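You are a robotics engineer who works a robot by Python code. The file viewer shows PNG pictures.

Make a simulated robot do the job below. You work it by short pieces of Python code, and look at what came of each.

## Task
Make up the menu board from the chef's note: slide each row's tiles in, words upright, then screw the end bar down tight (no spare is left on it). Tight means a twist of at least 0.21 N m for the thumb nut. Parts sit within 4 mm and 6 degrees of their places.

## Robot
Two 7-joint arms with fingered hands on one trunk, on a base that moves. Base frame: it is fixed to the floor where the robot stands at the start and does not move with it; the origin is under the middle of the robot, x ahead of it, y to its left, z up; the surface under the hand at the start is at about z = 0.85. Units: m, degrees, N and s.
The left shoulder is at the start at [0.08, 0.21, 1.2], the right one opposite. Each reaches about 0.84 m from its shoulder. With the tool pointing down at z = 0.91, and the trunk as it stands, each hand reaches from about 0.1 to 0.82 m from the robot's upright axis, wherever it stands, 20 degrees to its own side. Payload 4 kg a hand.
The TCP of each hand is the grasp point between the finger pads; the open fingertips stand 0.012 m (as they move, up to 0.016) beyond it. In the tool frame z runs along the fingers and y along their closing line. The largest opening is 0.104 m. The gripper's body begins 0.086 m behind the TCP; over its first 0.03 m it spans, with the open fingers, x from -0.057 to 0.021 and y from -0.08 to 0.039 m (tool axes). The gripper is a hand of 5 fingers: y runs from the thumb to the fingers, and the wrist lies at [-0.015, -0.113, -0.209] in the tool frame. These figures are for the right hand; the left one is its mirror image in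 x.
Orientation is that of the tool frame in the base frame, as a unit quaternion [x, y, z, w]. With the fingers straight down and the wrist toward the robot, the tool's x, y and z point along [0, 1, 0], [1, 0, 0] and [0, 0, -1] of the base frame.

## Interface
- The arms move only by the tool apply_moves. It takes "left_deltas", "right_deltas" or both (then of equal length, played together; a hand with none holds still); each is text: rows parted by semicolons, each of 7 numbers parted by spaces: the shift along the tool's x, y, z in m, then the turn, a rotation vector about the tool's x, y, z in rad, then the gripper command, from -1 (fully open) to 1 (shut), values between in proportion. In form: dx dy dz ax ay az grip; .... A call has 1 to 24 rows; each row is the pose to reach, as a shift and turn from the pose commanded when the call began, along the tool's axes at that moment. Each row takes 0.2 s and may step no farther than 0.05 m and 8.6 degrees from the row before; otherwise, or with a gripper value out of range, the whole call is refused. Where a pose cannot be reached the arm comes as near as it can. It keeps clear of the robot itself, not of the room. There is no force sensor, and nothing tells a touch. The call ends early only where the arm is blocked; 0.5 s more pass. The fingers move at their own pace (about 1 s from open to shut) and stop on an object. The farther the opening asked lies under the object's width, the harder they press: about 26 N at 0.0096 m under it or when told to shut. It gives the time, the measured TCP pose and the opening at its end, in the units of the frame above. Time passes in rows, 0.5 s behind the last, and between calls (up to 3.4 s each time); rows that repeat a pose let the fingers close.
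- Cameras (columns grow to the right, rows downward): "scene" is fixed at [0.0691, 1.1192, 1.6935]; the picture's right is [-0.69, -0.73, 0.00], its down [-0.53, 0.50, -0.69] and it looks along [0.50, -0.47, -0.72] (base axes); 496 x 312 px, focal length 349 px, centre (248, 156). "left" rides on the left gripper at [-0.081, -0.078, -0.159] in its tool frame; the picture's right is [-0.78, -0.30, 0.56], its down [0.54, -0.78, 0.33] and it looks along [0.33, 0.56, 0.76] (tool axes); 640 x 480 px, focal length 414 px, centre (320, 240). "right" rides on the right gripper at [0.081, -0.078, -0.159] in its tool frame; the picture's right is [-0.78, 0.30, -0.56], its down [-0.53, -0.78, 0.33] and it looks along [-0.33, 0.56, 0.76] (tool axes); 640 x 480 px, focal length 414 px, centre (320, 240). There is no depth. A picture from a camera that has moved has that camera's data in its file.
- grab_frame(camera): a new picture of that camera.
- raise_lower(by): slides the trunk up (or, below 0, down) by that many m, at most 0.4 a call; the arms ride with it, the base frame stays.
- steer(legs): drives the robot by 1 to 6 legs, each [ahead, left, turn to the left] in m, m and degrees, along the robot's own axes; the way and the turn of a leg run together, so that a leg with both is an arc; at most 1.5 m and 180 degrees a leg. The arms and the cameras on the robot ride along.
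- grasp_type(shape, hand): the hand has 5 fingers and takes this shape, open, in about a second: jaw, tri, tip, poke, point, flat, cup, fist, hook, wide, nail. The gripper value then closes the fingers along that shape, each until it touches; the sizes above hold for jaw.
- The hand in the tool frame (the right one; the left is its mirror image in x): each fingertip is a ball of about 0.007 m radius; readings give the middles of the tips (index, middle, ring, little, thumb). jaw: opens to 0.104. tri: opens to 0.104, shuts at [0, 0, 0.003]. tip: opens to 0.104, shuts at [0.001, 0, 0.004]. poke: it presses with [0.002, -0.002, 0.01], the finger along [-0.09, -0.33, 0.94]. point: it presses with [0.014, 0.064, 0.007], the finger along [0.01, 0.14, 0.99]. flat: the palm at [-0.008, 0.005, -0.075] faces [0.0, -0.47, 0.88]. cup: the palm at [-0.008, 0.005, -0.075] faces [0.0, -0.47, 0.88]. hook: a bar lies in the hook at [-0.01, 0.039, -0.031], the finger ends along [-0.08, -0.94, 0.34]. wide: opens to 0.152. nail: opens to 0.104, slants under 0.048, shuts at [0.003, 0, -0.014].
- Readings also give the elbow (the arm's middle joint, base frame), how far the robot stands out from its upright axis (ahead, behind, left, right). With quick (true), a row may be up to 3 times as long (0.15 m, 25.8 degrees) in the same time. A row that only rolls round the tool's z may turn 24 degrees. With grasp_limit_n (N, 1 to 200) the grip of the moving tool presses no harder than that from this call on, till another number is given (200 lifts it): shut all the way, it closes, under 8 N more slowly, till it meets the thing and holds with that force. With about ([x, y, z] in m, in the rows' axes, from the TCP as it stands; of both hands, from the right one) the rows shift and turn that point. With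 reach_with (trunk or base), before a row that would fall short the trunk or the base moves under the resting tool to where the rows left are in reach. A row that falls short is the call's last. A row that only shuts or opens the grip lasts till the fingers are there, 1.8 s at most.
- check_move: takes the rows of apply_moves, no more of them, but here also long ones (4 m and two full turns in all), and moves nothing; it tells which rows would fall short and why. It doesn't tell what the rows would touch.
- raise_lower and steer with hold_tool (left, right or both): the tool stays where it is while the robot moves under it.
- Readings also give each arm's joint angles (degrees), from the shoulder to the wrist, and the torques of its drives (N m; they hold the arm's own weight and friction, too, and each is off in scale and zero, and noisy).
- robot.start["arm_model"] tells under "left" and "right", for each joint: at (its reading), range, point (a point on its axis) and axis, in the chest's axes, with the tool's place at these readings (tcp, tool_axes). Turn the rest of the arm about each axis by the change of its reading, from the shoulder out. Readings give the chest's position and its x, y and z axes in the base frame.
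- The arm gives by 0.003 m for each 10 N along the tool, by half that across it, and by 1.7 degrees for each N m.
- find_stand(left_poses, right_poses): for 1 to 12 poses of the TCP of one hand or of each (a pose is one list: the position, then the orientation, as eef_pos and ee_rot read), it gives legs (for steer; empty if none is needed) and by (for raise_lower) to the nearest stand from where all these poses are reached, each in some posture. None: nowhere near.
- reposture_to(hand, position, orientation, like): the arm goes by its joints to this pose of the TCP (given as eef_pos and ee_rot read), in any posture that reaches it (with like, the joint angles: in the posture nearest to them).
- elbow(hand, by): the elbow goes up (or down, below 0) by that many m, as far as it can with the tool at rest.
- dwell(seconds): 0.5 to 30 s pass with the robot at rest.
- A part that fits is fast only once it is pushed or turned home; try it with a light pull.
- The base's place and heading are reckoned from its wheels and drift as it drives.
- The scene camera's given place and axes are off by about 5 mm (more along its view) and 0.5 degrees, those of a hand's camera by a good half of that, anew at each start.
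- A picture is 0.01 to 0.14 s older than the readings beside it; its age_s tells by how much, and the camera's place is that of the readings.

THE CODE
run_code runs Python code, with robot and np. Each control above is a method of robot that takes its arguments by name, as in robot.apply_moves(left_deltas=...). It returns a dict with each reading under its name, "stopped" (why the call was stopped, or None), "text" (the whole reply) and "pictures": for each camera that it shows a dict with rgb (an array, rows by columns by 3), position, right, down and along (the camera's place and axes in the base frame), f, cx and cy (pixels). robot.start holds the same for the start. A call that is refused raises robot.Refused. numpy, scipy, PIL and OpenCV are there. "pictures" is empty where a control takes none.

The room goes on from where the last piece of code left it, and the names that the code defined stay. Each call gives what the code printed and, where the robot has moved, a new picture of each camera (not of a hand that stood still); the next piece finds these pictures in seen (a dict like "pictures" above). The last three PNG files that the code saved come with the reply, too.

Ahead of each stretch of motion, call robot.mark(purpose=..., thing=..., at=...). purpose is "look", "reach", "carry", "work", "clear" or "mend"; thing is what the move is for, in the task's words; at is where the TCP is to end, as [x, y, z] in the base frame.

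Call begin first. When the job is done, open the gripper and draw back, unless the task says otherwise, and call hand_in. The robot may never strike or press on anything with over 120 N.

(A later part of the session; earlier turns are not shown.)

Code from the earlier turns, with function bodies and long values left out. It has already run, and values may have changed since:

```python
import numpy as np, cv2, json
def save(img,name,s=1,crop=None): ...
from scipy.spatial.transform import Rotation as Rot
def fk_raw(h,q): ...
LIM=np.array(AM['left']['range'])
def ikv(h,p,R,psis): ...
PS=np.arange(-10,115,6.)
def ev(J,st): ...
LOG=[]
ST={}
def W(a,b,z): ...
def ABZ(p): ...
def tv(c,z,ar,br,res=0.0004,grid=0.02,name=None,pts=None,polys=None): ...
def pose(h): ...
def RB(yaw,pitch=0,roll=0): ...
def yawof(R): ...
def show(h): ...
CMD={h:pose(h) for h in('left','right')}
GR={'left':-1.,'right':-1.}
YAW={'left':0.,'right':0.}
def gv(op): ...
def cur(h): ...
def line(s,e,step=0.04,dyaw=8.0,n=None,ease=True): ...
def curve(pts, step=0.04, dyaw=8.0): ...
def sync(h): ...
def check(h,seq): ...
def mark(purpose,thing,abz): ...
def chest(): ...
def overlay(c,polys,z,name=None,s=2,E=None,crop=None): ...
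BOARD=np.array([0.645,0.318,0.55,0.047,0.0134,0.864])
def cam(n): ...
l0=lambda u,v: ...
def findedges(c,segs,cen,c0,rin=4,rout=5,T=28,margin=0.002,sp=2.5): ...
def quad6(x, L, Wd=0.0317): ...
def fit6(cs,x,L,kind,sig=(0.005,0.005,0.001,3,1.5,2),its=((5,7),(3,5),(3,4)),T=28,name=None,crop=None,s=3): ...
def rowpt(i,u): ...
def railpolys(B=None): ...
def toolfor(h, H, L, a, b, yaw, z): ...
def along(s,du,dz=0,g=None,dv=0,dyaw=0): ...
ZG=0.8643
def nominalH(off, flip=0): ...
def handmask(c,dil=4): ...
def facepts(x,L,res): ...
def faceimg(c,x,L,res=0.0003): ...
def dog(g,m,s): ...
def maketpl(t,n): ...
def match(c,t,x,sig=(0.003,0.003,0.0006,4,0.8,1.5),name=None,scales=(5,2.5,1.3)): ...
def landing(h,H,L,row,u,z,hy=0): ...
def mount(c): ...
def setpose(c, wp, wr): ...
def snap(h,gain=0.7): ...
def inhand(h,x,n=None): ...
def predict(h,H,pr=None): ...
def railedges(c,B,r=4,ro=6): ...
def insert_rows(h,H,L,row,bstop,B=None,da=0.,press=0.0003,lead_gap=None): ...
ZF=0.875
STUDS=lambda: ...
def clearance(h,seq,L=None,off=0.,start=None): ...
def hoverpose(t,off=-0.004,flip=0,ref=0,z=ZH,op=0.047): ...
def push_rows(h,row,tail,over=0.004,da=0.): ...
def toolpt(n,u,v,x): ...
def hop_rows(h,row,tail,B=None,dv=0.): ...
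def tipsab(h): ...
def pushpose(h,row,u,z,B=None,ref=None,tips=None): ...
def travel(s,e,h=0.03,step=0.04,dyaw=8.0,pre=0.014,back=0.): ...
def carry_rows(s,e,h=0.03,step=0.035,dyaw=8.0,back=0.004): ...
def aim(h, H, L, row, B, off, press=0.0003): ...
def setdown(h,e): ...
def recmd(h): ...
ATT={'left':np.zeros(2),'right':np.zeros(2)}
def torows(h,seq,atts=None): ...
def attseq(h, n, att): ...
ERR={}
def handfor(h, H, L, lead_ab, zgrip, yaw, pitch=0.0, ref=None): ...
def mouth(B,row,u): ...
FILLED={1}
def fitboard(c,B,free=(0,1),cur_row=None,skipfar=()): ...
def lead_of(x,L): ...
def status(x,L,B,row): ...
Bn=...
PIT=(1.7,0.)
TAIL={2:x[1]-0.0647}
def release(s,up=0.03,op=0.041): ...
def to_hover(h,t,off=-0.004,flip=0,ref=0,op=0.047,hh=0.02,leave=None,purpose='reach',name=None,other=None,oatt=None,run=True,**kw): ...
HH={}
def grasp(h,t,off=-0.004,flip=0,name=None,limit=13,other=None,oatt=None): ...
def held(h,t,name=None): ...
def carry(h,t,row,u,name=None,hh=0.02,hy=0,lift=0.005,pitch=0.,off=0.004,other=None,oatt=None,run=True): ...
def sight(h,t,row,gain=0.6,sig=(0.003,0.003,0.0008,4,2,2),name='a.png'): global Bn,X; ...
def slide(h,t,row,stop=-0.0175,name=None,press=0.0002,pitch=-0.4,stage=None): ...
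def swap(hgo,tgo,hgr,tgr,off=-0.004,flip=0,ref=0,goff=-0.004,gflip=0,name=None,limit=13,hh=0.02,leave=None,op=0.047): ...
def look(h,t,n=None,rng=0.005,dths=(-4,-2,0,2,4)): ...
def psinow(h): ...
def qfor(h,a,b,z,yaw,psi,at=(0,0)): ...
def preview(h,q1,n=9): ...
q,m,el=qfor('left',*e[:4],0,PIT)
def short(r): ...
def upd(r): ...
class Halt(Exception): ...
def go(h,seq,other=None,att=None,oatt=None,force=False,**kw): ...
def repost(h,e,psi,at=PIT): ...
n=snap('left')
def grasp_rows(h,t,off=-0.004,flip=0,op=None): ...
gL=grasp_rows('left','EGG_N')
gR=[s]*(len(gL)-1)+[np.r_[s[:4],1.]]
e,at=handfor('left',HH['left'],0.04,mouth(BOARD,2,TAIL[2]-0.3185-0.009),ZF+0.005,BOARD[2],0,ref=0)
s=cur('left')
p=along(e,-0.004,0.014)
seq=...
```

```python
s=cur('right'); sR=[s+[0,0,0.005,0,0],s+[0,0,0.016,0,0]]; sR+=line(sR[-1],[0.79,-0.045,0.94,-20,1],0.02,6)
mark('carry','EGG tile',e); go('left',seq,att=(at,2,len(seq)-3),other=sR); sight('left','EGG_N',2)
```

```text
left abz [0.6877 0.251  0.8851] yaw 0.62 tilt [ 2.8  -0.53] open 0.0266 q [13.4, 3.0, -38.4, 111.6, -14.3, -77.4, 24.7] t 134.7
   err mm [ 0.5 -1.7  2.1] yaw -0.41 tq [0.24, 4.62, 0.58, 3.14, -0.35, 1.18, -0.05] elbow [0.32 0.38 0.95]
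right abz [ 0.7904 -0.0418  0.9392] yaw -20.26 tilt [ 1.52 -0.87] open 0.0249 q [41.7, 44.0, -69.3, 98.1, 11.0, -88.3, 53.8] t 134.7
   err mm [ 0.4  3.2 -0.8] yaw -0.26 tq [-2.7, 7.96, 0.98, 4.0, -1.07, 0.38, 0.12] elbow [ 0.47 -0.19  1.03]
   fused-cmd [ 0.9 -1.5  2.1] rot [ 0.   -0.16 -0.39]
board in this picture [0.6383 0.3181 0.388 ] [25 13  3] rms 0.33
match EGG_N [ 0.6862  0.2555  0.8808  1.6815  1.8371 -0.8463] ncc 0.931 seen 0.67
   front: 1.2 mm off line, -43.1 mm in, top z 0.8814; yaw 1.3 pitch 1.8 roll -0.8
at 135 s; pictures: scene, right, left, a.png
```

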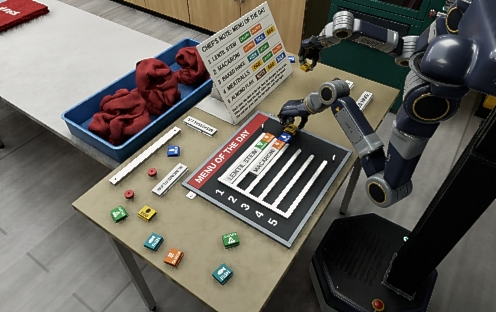

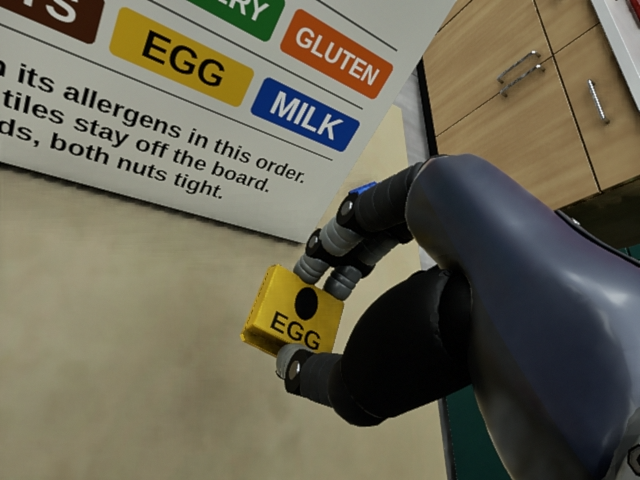

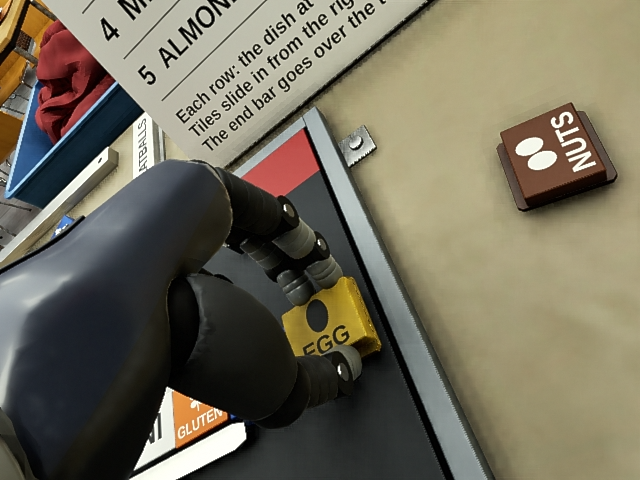

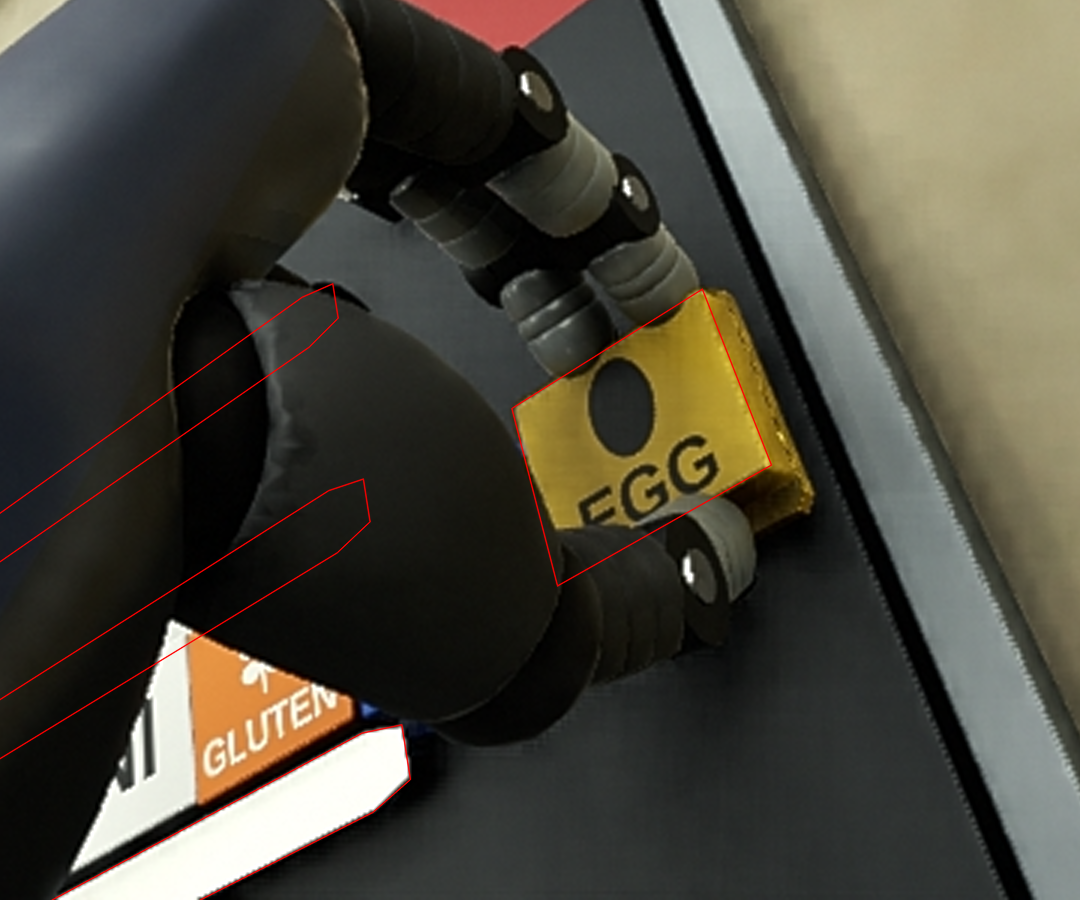

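```python
import inspect
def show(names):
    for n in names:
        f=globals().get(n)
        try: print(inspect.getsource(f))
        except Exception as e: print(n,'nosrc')
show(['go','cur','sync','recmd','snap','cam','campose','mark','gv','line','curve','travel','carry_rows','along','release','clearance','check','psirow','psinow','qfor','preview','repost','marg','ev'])
```

```text
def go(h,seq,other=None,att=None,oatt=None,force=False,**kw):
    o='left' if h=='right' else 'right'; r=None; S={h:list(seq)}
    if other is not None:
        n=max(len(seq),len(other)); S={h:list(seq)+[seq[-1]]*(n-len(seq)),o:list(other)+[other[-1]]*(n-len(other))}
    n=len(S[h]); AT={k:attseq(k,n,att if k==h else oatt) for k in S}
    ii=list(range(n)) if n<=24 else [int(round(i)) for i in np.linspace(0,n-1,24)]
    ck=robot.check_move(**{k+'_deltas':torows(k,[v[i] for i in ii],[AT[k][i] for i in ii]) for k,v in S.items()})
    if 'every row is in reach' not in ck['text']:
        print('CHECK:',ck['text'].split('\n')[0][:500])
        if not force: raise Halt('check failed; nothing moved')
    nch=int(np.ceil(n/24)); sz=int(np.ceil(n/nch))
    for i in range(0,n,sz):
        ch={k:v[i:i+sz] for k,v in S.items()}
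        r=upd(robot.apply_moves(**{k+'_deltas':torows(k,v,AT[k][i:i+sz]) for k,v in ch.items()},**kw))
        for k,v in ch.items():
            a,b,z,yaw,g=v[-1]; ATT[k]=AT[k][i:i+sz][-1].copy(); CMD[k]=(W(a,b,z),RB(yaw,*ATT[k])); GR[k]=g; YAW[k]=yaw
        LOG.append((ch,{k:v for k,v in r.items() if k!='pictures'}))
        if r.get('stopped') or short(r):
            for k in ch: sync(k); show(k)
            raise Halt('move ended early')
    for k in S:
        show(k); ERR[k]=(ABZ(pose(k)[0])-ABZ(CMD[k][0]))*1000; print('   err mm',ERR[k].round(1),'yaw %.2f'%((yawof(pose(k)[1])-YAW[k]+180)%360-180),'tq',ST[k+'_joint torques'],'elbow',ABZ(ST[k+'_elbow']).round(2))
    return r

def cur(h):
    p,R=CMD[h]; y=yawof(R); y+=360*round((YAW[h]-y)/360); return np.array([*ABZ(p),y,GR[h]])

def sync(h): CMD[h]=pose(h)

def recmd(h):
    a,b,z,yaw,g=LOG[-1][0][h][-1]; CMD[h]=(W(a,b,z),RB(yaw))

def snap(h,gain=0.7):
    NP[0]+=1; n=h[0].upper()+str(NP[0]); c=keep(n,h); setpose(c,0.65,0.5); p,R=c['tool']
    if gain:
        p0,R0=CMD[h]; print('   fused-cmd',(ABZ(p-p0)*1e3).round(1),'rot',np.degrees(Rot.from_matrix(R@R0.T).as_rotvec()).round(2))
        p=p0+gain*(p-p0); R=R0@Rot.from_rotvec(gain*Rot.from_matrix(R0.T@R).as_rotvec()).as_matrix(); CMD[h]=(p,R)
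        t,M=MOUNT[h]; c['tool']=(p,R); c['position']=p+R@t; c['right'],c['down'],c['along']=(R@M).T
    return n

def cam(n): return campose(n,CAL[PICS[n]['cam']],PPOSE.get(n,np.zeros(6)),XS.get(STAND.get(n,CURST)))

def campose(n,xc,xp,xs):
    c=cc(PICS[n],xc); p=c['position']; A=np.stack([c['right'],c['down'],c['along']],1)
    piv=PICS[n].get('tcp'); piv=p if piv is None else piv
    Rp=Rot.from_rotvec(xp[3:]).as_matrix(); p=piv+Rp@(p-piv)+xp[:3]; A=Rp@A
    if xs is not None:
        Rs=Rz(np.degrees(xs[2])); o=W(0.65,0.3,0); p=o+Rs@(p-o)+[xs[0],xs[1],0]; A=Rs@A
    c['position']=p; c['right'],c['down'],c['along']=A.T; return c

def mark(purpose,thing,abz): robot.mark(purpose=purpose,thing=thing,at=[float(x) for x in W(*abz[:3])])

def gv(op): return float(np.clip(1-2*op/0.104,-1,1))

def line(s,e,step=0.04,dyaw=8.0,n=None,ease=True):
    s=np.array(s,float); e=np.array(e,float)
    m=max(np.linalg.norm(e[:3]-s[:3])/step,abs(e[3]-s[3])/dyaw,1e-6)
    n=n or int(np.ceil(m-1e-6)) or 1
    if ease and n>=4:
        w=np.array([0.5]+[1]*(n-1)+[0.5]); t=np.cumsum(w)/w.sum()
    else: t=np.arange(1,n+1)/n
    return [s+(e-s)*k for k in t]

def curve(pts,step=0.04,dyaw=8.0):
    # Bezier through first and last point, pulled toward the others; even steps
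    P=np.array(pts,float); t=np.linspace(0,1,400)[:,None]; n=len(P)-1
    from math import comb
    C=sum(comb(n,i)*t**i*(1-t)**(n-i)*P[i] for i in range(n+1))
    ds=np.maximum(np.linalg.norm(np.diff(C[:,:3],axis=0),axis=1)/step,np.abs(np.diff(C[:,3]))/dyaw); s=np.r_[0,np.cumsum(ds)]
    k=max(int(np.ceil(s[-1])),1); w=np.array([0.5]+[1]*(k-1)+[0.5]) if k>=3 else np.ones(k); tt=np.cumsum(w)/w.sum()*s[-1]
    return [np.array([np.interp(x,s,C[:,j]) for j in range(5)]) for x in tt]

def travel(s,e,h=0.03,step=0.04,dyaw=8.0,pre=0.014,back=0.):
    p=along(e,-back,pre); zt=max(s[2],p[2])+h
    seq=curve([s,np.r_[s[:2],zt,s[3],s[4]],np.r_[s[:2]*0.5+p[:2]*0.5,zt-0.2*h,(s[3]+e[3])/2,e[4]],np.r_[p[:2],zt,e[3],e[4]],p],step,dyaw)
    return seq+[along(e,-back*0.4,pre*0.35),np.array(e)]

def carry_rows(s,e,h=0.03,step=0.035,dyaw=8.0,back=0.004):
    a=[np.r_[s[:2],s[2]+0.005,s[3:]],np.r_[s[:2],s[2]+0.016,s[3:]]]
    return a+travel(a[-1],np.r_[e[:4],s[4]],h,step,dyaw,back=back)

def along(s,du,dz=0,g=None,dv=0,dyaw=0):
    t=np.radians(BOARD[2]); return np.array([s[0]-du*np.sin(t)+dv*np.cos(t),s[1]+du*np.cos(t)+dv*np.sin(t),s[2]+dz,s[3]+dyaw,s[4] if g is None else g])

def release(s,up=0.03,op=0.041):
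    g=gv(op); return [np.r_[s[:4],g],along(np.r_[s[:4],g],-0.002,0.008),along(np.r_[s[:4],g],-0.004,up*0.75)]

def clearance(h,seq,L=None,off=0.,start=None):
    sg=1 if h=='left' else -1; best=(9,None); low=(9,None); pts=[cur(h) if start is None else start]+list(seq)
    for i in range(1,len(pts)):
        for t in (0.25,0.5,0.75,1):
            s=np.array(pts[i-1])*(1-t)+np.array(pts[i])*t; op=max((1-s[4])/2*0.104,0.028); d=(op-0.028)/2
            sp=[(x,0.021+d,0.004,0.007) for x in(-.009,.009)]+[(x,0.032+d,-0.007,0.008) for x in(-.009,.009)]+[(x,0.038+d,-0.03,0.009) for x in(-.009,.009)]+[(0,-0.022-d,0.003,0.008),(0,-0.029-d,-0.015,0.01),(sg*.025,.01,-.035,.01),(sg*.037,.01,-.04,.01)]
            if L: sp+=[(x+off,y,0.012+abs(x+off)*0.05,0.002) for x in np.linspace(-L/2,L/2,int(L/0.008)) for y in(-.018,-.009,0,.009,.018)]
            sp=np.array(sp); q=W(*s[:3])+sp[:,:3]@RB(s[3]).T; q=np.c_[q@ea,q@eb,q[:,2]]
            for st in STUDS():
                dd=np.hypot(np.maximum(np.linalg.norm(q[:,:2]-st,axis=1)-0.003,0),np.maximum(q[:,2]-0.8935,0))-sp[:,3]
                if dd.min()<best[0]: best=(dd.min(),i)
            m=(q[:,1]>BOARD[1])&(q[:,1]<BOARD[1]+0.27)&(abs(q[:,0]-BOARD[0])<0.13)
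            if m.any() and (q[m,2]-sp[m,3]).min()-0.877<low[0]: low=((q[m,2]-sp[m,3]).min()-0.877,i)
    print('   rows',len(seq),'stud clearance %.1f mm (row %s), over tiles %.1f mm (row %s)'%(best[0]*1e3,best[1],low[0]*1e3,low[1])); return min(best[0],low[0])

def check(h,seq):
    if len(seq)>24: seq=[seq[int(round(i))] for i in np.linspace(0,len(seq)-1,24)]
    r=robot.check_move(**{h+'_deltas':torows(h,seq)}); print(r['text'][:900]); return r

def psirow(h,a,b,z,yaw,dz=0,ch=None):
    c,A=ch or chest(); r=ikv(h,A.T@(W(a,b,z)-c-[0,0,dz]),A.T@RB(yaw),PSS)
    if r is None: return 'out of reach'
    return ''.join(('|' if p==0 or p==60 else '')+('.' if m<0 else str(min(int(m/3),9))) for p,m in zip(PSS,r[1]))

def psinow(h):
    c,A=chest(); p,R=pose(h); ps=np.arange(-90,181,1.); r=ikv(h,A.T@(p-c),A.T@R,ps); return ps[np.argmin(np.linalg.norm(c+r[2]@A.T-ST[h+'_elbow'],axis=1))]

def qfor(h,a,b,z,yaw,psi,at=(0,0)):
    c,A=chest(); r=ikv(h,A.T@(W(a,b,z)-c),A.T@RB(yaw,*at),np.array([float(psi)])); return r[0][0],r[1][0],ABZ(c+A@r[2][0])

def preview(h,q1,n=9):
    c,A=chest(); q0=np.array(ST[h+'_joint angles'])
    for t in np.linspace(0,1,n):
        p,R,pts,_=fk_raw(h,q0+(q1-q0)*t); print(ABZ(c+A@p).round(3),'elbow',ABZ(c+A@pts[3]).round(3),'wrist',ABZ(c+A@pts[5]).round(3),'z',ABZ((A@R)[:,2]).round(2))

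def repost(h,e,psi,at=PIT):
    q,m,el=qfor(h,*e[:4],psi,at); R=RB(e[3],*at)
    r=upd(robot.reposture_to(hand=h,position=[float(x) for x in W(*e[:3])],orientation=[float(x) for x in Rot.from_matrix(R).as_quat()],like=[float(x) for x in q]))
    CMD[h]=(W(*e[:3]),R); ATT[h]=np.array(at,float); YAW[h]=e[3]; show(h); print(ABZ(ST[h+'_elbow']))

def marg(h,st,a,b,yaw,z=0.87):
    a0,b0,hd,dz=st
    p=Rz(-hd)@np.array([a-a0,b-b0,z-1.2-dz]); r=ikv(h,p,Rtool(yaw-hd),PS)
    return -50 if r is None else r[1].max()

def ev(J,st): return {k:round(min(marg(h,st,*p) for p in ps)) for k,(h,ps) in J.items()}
at 135 s; pictures: none, as the robot has not moved
```

```python
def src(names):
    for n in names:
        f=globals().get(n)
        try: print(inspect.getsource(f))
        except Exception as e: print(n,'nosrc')
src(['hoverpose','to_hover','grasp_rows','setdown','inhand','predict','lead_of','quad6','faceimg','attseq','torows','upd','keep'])
```

```text
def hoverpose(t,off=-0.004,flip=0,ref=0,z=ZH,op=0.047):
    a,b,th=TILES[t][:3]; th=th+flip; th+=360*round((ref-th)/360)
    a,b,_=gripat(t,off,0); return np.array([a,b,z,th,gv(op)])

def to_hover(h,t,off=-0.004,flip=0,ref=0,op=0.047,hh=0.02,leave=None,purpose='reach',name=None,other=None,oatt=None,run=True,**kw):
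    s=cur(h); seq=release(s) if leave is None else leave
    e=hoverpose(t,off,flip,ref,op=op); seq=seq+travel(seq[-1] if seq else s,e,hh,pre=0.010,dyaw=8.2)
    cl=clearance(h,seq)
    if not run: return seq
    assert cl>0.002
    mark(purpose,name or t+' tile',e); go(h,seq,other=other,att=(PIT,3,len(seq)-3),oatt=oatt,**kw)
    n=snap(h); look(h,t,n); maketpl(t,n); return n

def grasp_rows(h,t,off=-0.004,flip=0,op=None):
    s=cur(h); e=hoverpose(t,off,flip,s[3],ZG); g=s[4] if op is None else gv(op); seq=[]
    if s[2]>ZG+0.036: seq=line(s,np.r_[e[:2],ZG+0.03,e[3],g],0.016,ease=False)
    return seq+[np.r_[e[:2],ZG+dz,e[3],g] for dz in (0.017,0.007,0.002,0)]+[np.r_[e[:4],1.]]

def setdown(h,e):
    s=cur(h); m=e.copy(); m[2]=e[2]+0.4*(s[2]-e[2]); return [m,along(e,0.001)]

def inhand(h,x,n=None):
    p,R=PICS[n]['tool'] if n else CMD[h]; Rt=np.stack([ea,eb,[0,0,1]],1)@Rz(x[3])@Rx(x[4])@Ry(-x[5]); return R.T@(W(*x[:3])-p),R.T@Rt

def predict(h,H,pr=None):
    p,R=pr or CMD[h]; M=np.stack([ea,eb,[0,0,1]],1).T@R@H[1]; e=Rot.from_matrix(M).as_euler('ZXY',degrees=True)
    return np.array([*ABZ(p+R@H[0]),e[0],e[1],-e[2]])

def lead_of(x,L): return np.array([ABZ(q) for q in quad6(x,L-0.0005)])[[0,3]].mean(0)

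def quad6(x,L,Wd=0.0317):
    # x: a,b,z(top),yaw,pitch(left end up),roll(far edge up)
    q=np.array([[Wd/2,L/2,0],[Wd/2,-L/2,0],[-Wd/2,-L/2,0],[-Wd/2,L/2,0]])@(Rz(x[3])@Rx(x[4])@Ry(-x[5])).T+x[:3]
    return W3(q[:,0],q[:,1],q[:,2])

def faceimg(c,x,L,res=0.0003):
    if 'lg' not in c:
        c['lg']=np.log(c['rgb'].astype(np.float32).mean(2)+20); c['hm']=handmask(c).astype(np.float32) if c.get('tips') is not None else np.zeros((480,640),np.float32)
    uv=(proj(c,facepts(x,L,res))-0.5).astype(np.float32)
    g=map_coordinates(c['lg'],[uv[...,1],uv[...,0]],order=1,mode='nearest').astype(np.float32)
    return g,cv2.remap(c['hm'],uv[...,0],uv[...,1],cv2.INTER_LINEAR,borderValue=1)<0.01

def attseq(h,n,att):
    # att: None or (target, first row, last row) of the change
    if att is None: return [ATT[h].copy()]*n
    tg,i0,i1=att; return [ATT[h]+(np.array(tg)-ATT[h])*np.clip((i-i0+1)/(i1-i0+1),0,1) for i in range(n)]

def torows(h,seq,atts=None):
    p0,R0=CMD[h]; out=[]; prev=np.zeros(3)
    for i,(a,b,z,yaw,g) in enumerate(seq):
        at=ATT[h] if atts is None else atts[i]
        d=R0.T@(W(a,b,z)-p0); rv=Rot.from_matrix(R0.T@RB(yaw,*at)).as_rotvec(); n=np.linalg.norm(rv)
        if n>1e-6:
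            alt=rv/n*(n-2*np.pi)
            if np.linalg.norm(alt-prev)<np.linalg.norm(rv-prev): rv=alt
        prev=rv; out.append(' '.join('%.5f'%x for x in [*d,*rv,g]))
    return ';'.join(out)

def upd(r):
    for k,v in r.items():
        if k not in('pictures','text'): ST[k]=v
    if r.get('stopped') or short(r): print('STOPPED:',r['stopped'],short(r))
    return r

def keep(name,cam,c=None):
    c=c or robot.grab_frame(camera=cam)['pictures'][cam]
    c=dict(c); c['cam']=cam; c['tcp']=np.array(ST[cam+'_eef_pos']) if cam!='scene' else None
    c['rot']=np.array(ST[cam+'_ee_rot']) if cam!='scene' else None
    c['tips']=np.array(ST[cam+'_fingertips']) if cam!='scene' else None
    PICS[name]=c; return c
at 135 s; pictures: none, as the robot has not moved
```

```python
print(list(ST.keys()))
def show(h):
    p,R=pose(h); ok=[k for k in ST if k.startswith(h) and 'open' in k]
    print(h,'t',ST.get('time'),ABZ(p).round(4),'yaw %.1f'%yawof(R),'open',[ST[k] for k in ok])
show('left'); show('right')
print(cur('left'),ATT, X, Bn)
```

```text
['stopped', 'time', 'left_eef_pos', 'left_ee_rot', 'left_opening', 'left_shape', 'left_fingertips', 'left_joint angles', 'left_joint torques', 'left_elbow', 'right_eef_pos', 'right_ee_rot', 'right_opening', 'right_shape', 'right_fingertips', 'right_joint angles', 'right_joint torques', 'right_elbow', 'trunk travel left (down, up)', 'robot x, y, heading', 'stands out', 'chest position', 'chest axes', 'arm_model', "left joints allow a turn about the tool's z of", "right joints allow a turn about the tool's z of", 'left hand out of reach, approached as far as the arm can']
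left t 134.7 [0.6877 0.251  0.8851] yaw 0.6 open [0.0266]
right t 134.7 [ 0.7904 -0.0418  0.9392] yaw -20.3 open [0.0249]
[0.6877 0.2517 0.8842 0.79   1.    ] {'left': array([ 2.612 , -0.5593]), 'right': array([1.7, 0. ])} [ 0.6862  0.2555  0.8808  1.6815  1.8371 -0.8463] [0.6383 0.3181 0.388  0.0458 0.0128 0.8715]
at 135 s; pictures: none, as the robot has not moved
```

```python
n=slide('left','EGG_N',2,name='EGG tile',stage=0.010)
```

```text
correction [-1.7  0.1 -5.8] yaw -1.18 att [ 3.5844 -2.8076]
left t 136.4 [0.6859 0.2727 0.8799] yaw -0.0 open [0.0265]
   err mm [-0.   0.4  1.5] yaw 0.35 tq [0.3, 3.87, 0.42, 2.76, -0.38, 0.88, -0.08] elbow [0.29 0.37 0.95]
left t 138.0 [0.6848 0.301  0.88  ] yaw -0.0 open [0.0264]
   err mm [-0.9  0.1  1.6] yaw 0.35 tq [0.01, 3.95, 0.4, 2.87, -0.19, 1.04, -0.06] elbow [0.29 0.37 0.95]
board in this picture [0.6392 0.3177 0.388 ] [23 26  0] rms 0.27
match EGG_N [ 0.684   0.3049  0.8763  0.4678  2.3151 -0.2537] ncc 0.933 seen 0.66
   front: -1.2 mm off line, 6.7 mm in, top z 0.8771; yaw 0.1 pitch 2.3 roll -0.3
   tail -32.8 mm from the mouth
at 138 s; pictures: scene, left, a.png
```

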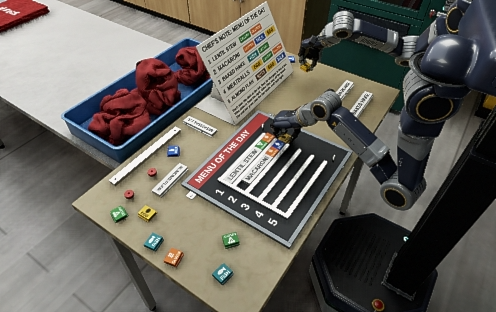

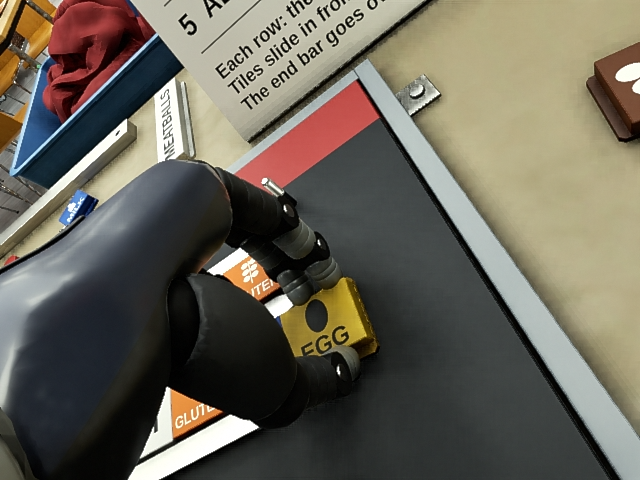

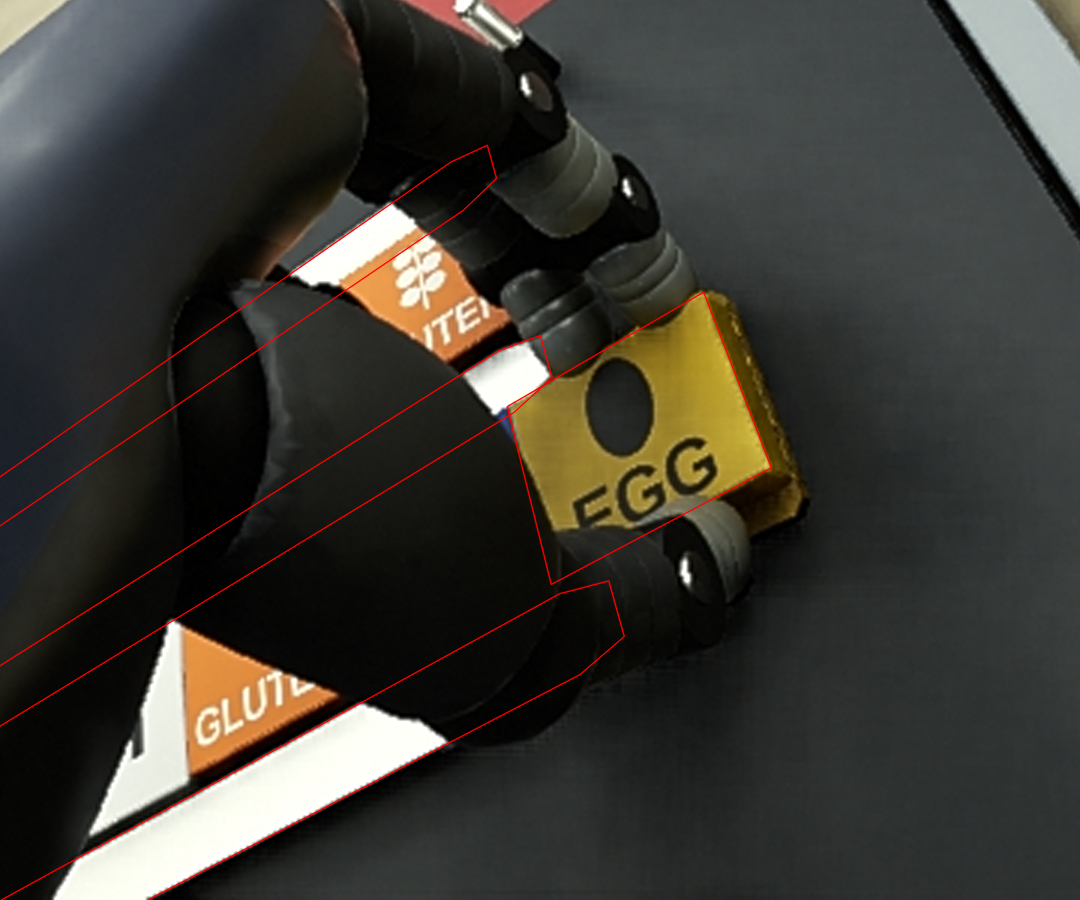

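```python
seq=hop_rows('left',2,TAIL[2],Bn)
for s in seq: print(s.round(4))
cl=clearance('left',seq)
mark('reach','EGG tile',seq[-1])
go('left',seq,att=((0,0),3,6))
print(tipsab('left'))
n=snap('left',0.6); c=cam(n); Bn=fitboard(c,BOARD,cur_row=2)[0]
X=match(c,'EGG_N',np.r_[X[:2],ZF,X[3],0,0],sig=(0.003,0.003,0.0008,4,2,2)); status(X,0.04,Bn,2)
overlay(c,[quad6(X,0.0395)]+railpolys(Bn),0,'a.png',3,None,(110,180,470,480));
```

```text
[ 0.6857  0.3009  0.8784 -0.3919  0.2115]
[ 0.6857  0.3009  0.8854 -0.3919  0.2115]
[ 0.6855  0.2974  0.893  -2.2301  0.2115]
[ 0.6849  0.2851  0.895  -8.6637  0.4798]
[  0.6844   0.2729   0.895  -15.0974   0.6885]
[  0.6841   0.2659   0.892  -18.7738   0.8077]
[  0.6841   0.2659   0.885  -18.7738   0.8077]
[  0.6841   0.2659   0.879  -18.7738   0.8077]
[  0.684    0.2679   0.8772 -18.7738   0.8077]
   rows 9 stud clearance 32.8 mm (row 1), over tiles 26.4 mm (row 1)
left t 141.1 [0.6831 0.2681 0.8793] yaw -18.9 open [0.0099]
   err mm [-0.9  0.2  2.1] yaw -0.11 tq [0.2, 4.64, 0.55, 3.11, 0.05, 1.24, -0.15] elbow [0.32 0.38 0.95]
[array([0.6922, 0.2554, 0.8738]), array([0.6975, 0.2726, 0.8728]), array([0.6722, 0.2712, 0.8741])]
   fused-cmd [-0.4  0.4  1.8] rot [-0.11  0.13 -0.08]
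board in this picture [0.6384 0.3181 0.388 ] [27  3  5] rms 0.22
match EGG_N [0.6835 0.3042 0.8743 1.1935 0.1451 0.0264] ncc 0.504 seen 0.01
   front: -1.2 mm off line, 5.5 mm in, top z 0.8744; yaw 0.8 pitch 0.1 roll 0.0
at 141 s; pictures: scene, left, a.png
```

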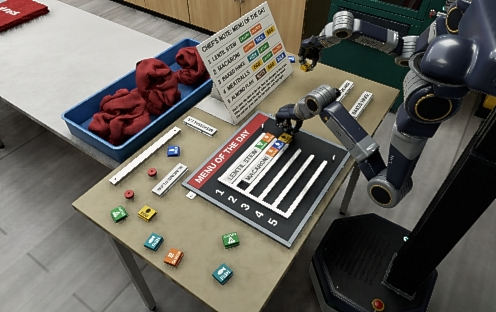

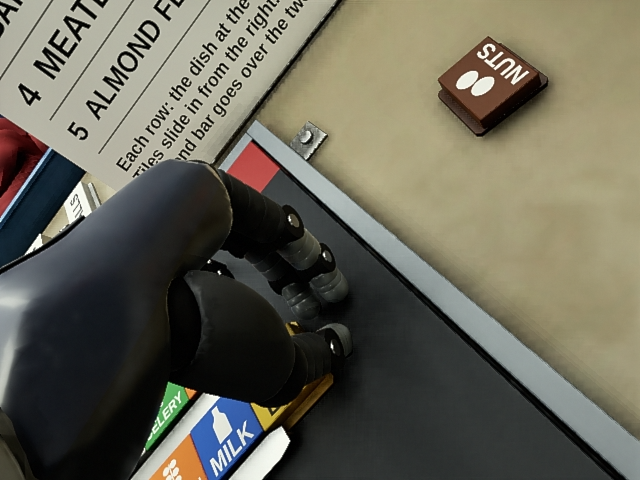

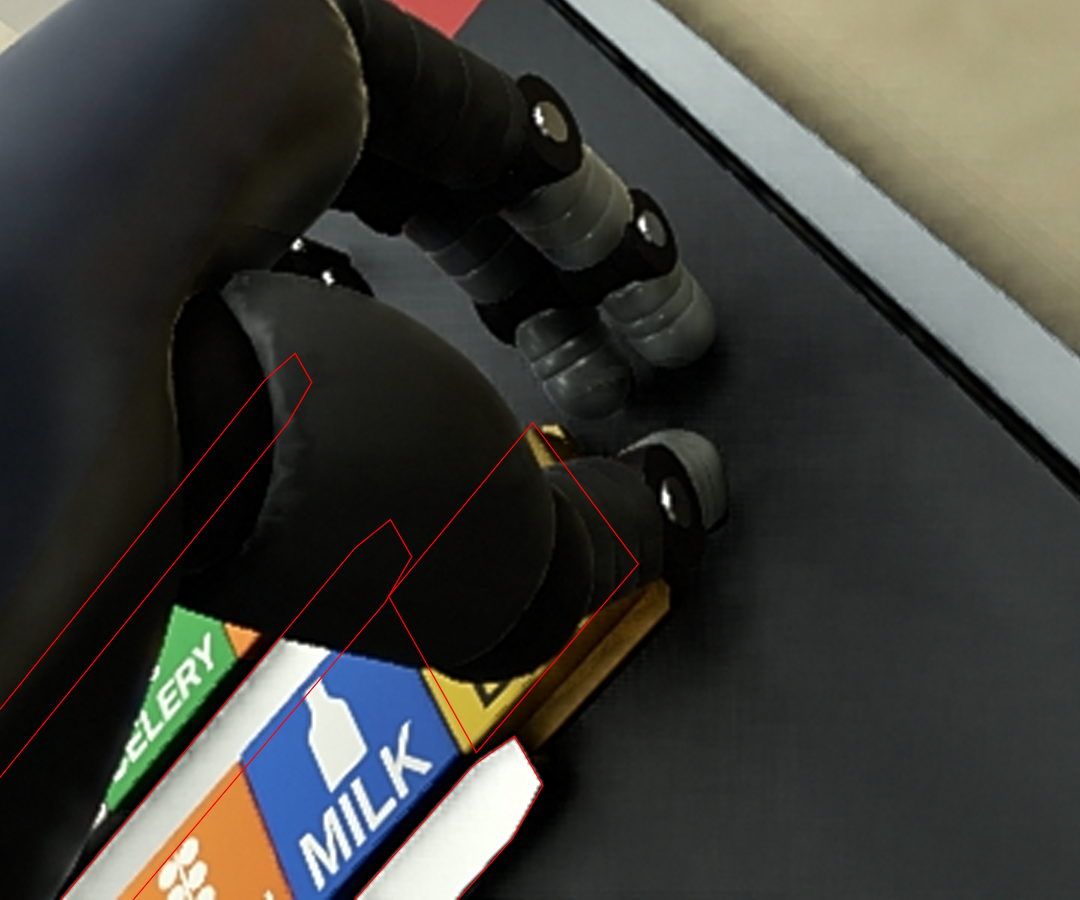

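```python
h='left'; tips=ST[h+'_fingertips']
pp=lambda u,z=0.8755: along(pushpose(h,2,u,z,Bn,tips=tips),0,dv=0.0005)
seq=[pp(u) for u in (-0.036,-0.031,-0.025,-0.019,-0.013)]
print(seq[0].round(4),seq[-1].round(4)); clearance(h,seq)
mark('work','row 2 tiles',pp(0.002)); go(h,seq); print(tipsab(h))
if ERR[h][1]>-2.0:
    go(h,[pp(u) for u in (-0.008,-0.004,-0.001,0.001)]); print(tipsab(h))
n=snap(h,0); c=cam(n); B_=fitboard(c,BOARD,cur_row=2)[0]
overlay(c,railpolys(B_),0,'a.png',3,None,(110,180,470,480));
```

```text
[  0.6841   0.2715   0.8755 -21.6232   0.8077] [  0.6839   0.2945   0.8755 -21.6232   0.8077]
   rows 5 stud clearance 40.7 mm (row 5), over tiles 28.5 mm (row 4)
left t 142.5 [0.6836 0.2933 0.8767] yaw -21.3 open [0.009]
   err mm [-0.3 -1.1  1.2] yaw 0.30 tq [0.33, 4.48, 0.97, 1.97, -0.28, 0.48, -0.16] elbow [0.31 0.38 0.95]
[array([0.6914, 0.2816, 0.8721]), array([0.6976, 0.2985, 0.8711]), array([0.6731, 0.2979, 0.8721])]
left t 143.6 [0.6828 0.3079 0.8757] yaw -21.5 open [0.0099]
   err mm [-1.  -0.6  0.2] yaw 0.14 tq [1.78, 5.09, 2.8, 2.3, -0.96, 0.48, -0.4] elbow [0.31 0.37 0.95]
[array([0.6913, 0.2956, 0.8721]), array([0.6975, 0.3125, 0.8711]), array([0.6723, 0.3109, 0.8724])]
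board in this picture [0.6379 0.3194 0.388 ] [33 18 14] rms 0.24
at 144 s; pictures: scene, left, a.png
```

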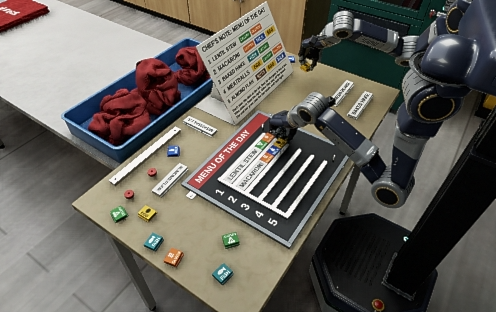

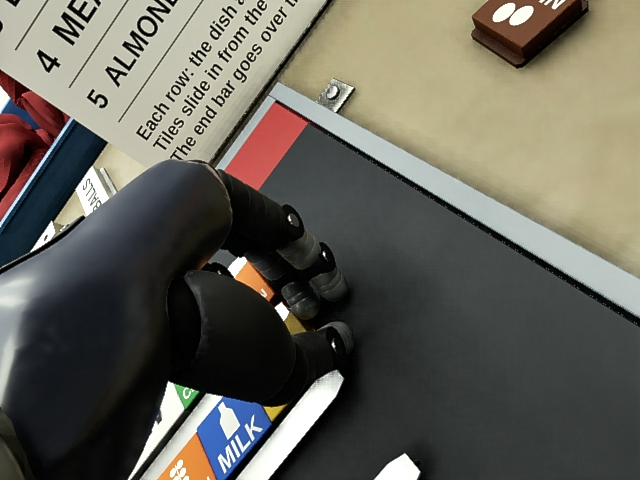

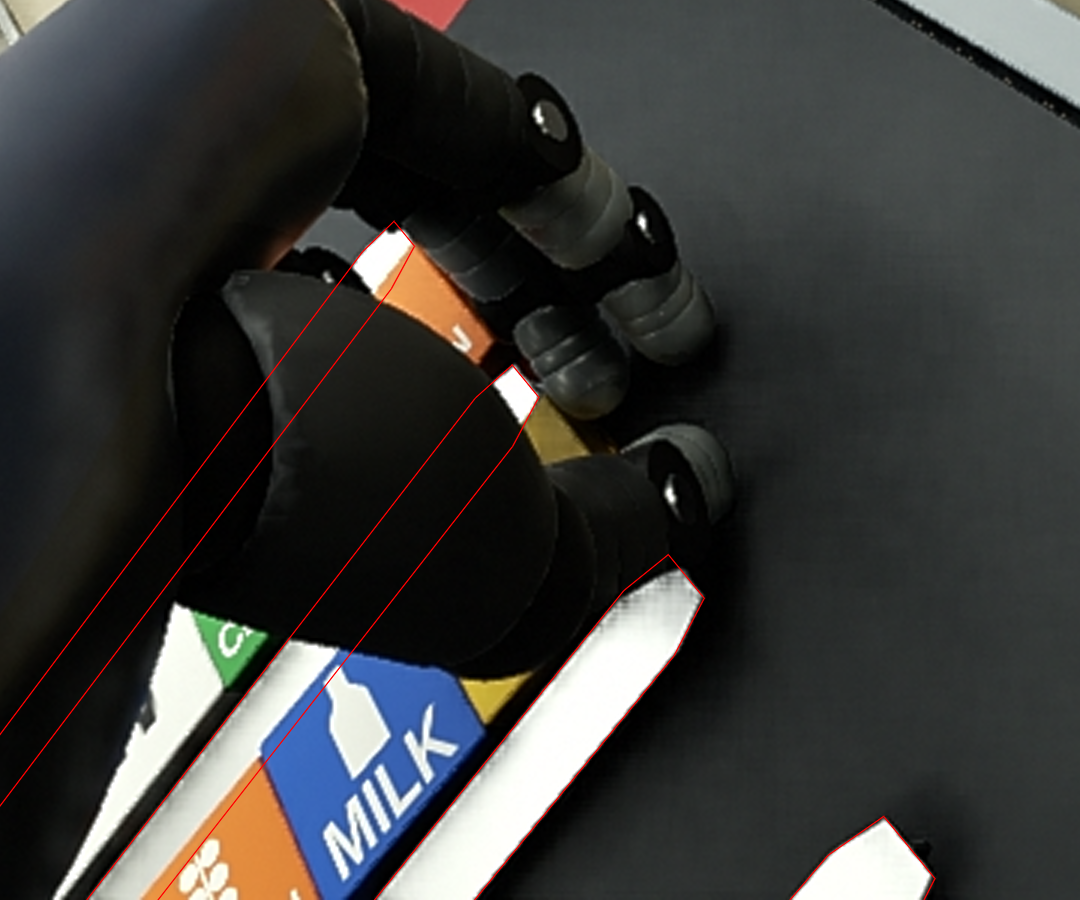

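```python
tv(c,ZF,(0.62,0.76),(0.28,0.44),res=0.0002,grid=0.01,name='a.png');
print(B_)
cs=robot.grab_frame(camera='scene')['pictures']['scene']; save(cs['rgb'],'b.png',4,(170,100,370,260))
```

```text
[0.6379 0.3194 0.388  0.0458 0.0128 0.8715]
at 144 s; pictures: a.png, b.png
```

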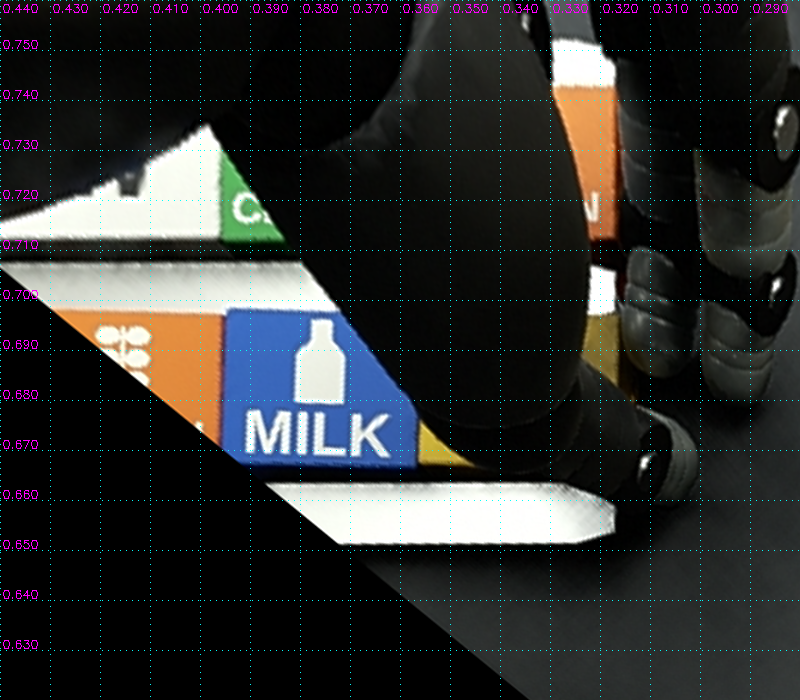

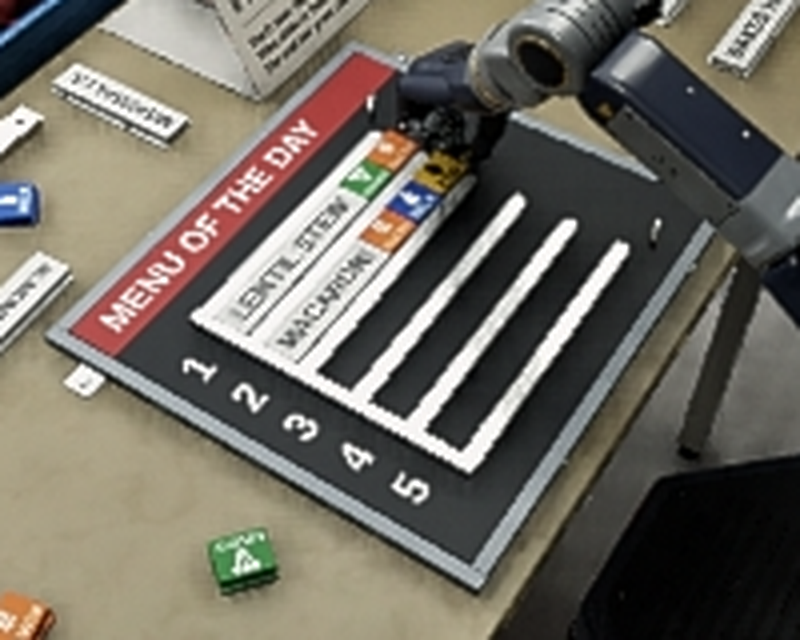

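```python
FILLED.add(2)
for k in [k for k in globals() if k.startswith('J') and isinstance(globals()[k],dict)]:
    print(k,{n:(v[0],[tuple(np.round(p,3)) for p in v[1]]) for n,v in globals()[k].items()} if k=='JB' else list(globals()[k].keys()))
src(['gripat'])
print(ST['stands out'],ST['robot x, y, heading'],ST['trunk travel left (down, up)'],ST['chest position'])
print(LIM, PS)
```

```text
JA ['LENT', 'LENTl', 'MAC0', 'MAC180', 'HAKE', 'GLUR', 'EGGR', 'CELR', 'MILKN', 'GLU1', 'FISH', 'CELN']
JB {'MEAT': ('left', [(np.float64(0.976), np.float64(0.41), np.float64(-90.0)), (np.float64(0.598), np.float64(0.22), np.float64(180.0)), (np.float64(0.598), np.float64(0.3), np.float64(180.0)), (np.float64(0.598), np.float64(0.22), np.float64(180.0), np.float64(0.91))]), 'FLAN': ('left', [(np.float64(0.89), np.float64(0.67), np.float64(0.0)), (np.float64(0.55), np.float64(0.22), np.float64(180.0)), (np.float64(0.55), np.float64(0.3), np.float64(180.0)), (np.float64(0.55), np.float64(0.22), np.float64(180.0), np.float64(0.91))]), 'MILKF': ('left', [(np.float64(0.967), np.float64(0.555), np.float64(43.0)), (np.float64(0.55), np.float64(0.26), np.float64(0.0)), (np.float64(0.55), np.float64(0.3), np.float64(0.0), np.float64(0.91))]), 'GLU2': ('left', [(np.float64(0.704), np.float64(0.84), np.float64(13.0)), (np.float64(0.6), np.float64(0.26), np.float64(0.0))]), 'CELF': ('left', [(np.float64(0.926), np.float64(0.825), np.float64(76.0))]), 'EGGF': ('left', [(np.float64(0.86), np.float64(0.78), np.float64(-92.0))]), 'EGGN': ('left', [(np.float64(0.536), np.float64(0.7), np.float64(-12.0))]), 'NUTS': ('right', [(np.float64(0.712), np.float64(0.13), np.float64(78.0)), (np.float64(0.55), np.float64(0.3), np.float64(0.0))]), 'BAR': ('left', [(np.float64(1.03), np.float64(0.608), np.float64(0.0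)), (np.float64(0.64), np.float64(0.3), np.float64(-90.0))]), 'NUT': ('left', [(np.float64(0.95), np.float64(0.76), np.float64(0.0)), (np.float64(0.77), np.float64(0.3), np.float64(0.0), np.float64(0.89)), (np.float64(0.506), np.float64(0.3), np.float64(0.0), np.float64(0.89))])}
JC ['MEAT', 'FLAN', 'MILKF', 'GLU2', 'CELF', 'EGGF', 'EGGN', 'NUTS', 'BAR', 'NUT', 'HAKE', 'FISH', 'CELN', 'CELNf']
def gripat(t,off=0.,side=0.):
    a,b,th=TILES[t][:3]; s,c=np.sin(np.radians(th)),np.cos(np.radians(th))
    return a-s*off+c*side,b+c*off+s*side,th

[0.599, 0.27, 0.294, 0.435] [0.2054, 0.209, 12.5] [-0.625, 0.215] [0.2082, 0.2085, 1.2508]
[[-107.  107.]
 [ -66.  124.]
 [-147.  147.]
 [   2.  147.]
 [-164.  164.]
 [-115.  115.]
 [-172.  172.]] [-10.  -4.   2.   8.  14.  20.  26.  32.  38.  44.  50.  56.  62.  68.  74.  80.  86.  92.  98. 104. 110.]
at 144 s; pictures: none, as the robot has not moved
```

```python
JD={'MEAT':('left',[(1.006,0.406,-90),(0.593,0.20,180),(0.593,0.3,180),(0.593,0.20,180,0.91)]),
'FLAN':('left',[(0.889,0.683,3),(0.548,0.2,180),(0.548,0.288,180),(0.548,0.2,180,0.91)]),
'L0':('left',[(0.548,0.25,0),(0.548,0.3,-20),(0.548,0.25,0,0.91),(0.64,0.25,0),(0.593,0.25,0,0.92)]),
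'R0':('right',[(0.548,0.25,0),(0.548,0.3,0),(0.593,0.25,0,0.92),(0.64,0.3,0),(0.64,0.16,0)]),
'MILKF':('left',[(0.962,0.553,40.5)]),'CELF':('left',[(0.918,0.823,71.5)]),'EGGF':('left',[(0.854,0.7755,-87.5)]),'GLU2':('left',[(0.704,0.835,13)]),
'FISHF':('left',[(0.778,0.829,8)]),'CELN':('left',[(0.612,0.709,143)]),'NUTS':('right',[(0.715,0.13,76)]),'HAKE':('right',[(0.548,-0.09,0)]),
'BAR':('left',[(1.03,0.608,0),(0.64,0.3,-90,0.9)]),'NUT':('left',[(0.95,0.76,0),(0.952,0.663,0),(0.77,0.3,0,0.89),(0.506,0.3,0,0.89)])}
res=[]
for a0 in (0.27,0.29,0.31):
  for b0 in (0.44,0.47,0.5,0.53):
    for hd in (-45,-40,-35,-30,-25,-20):
      for dz in (0.02,0.05,0.08):
        e=ev(JD,(a0,b0,hd,dz)); res.append((min(e.values()),np.mean(np.minimum(list(e.values()),15)),(a0,b0,hd,dz),e))
res.sort(key=lambda r:(-r[0],-r[1]))
for r in res[:14]: print(r[0],round(r[1],1),r[2],r[3])
```

```text
9 14.3 (0.31, 0.5, -30, 0.02) {'MEAT': 9, 'FLAN': 23, 'L0': 19, 'R0': 17, 'MILKF': 34, 'CELF': 27, 'EGGF': 14, 'GLU2': 22, 'FISHF': 26, 'CELN': 21, 'NUTS': 21, 'HAKE': 34, 'BAR': 31, 'NUT': 12}
9 14.1 (0.31, 0.47, -30, 0.02) {'MEAT': 11, 'FLAN': 28, 'L0': 18, 'R0': 17, 'MILKF': 34, 'CELF': 30, 'EGGF': 13, 'GLU2': 21, 'FISHF': 25, 'CELN': 17, 'NUTS': 23, 'HAKE': 36, 'BAR': 32, 'NUT': 9}
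9 14.0 (0.31, 0.5, -35, 0.02) {'MEAT': 13, 'FLAN': 26, 'L0': 18, 'R0': 20, 'MILKF': 34, 'CELF': 28, 'EGGF': 9, 'GLU2': 19, 'FISHF': 25, 'CELN': 15, 'NUTS': 17, 'HAKE': 33, 'BAR': 32, 'NUT': 9}
9 13.8 (0.31, 0.5, -35, 0.05) {'MEAT': 11, 'FLAN': 25, 'L0': 19, 'R0': 23, 'MILKF': 35, 'CELF': 32, 'EGGF': 10, 'GLU2': 17, 'FISHF': 31, 'CELN': 13, 'NUTS': 15, 'HAKE': 31, 'BAR': 32, 'NUT': 9}
9 13.7 (0.31, 0.53, -35, 0.02) {'MEAT': 12, 'FLAN': 21, 'L0': 18, 'R0': 20, 'MILKF': 34, 'CELF': 26, 'EGGF': 10, 'GLU2': 9, 'FISHF': 26, 'CELN': 20, 'NUTS': 13, 'HAKE': 29, 'BAR': 33, 'NUT': 13}
8 14.1 (0.31, 0.47, -30, 0.05) {'MEAT': 9, 'FLAN': 26, 'L0': 18, 'R0': 18, 'MILKF': 34, 'CELF': 34, 'EGGF': 15, 'GLU2': 26, 'FISHF': 31, 'CELN': 15, 'NUTS': 22, 'HAKE': 36, 'BAR': 30, 'NUT': 8}
8 13.9 (0.31, 0.44, -25, 0.02) {'MEAT': 8, 'FLAN': 29, 'L0': 17, 'R0': 14, 'MILKF': 35, 'CELF': 31, 'EGGF': 19, 'GLU2': 22, 'FISHF': 25, 'CELN': 14, 'NUTS': 28, 'HAKE': 28, 'BAR': 30, 'NUT': 8}
8 13.8 (0.29, 0.5, -35, 0.02) {'MEAT': 8, 'FLAN': 25, 'L0': 19, 'R0': 23, 'MILKF': 34, 'CELF': 29, 'EGGF': 11, 'GLU2': 23, 'FISHF': 26, 'CELN': 16, 'NUTS': 13, 'HAKE': 31, 'BAR': 30, 'NUT': 11}
7 13.9 (0.31, 0.5, -30, 0.05) {'MEAT': 7, 'FLAN': 21, 'L0': 21, 'R0': 18, 'MILKF': 33, 'CELF': 32, 'EGGF': 15, 'GLU2': 10, 'FISHF': 32, 'CELN': 18, 'NUTS': 19, 'HAKE': 33, 'BAR': 30, 'NUT': 12}
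7 13.3 (0.29, 0.47, -35, 0.02) {'MEAT': 9, 'FLAN': 29, 'L0': 17, 'R0': 23, 'MILKF': 35, 'CELF': 31, 'EGGF': 11, 'GLU2': 21, 'FISHF': 25, 'CELN': 9, 'NUTS': 16, 'HAKE': 35, 'BAR': 30, 'NUT': 7}
7 13.2 (0.29, 0.47, -35, 0.05) {'MEAT': 7, 'FLAN': 28, 'L0': 17, 'R0': 27, 'MILKF': 34, 'CELF': 33, 'EGGF': 12, 'GLU2': 27, 'FISHF': 31, 'CELN': 10, 'NUTS': 14, 'HAKE': 33, 'BAR': 29, 'NUT': 7}
7 12.6 (0.31, 0.5, -40, 0.08) {'MEAT': 12, 'FLAN': 26, 'L0': 16, 'R0': 24, 'MILKF': 35, 'CELF': 35, 'EGGF': 9, 'GLU2': 15, 'FISHF': 35, 'CELN': 7, 'NUTS': 7, 'HAKE': 27, 'BAR': 31, 'NUT': 7}
6 14.0 (0.31, 0.47, -25, 0.02) {'MEAT': 6, 'FLAN': 25, 'L0': 19, 'R0': 14, 'MILKF': 34, 'CELF': 30, 'EGGF': 20, 'GLU2': 23, 'FISHF': 26, 'CELN': 20, 'NUTS': 26, 'HAKE': 31, 'BAR': 30, 'NUT': 11}
6 13.6 (0.29, 0.53, -35, 0.02) {'MEAT': 6, 'FLAN': 20, 'L0': 19, 'R0': 24, 'MILKF': 33, 'CELF': 27, 'EGGF': 12, 'GLU2': 19, 'FISHF': 27, 'CELN': 21, 'NUTS': 9, 'HAKE': 27, 'BAR': 30, 'NUT': 14}
at 144 s; pictures: none, as the robot has not moved
```

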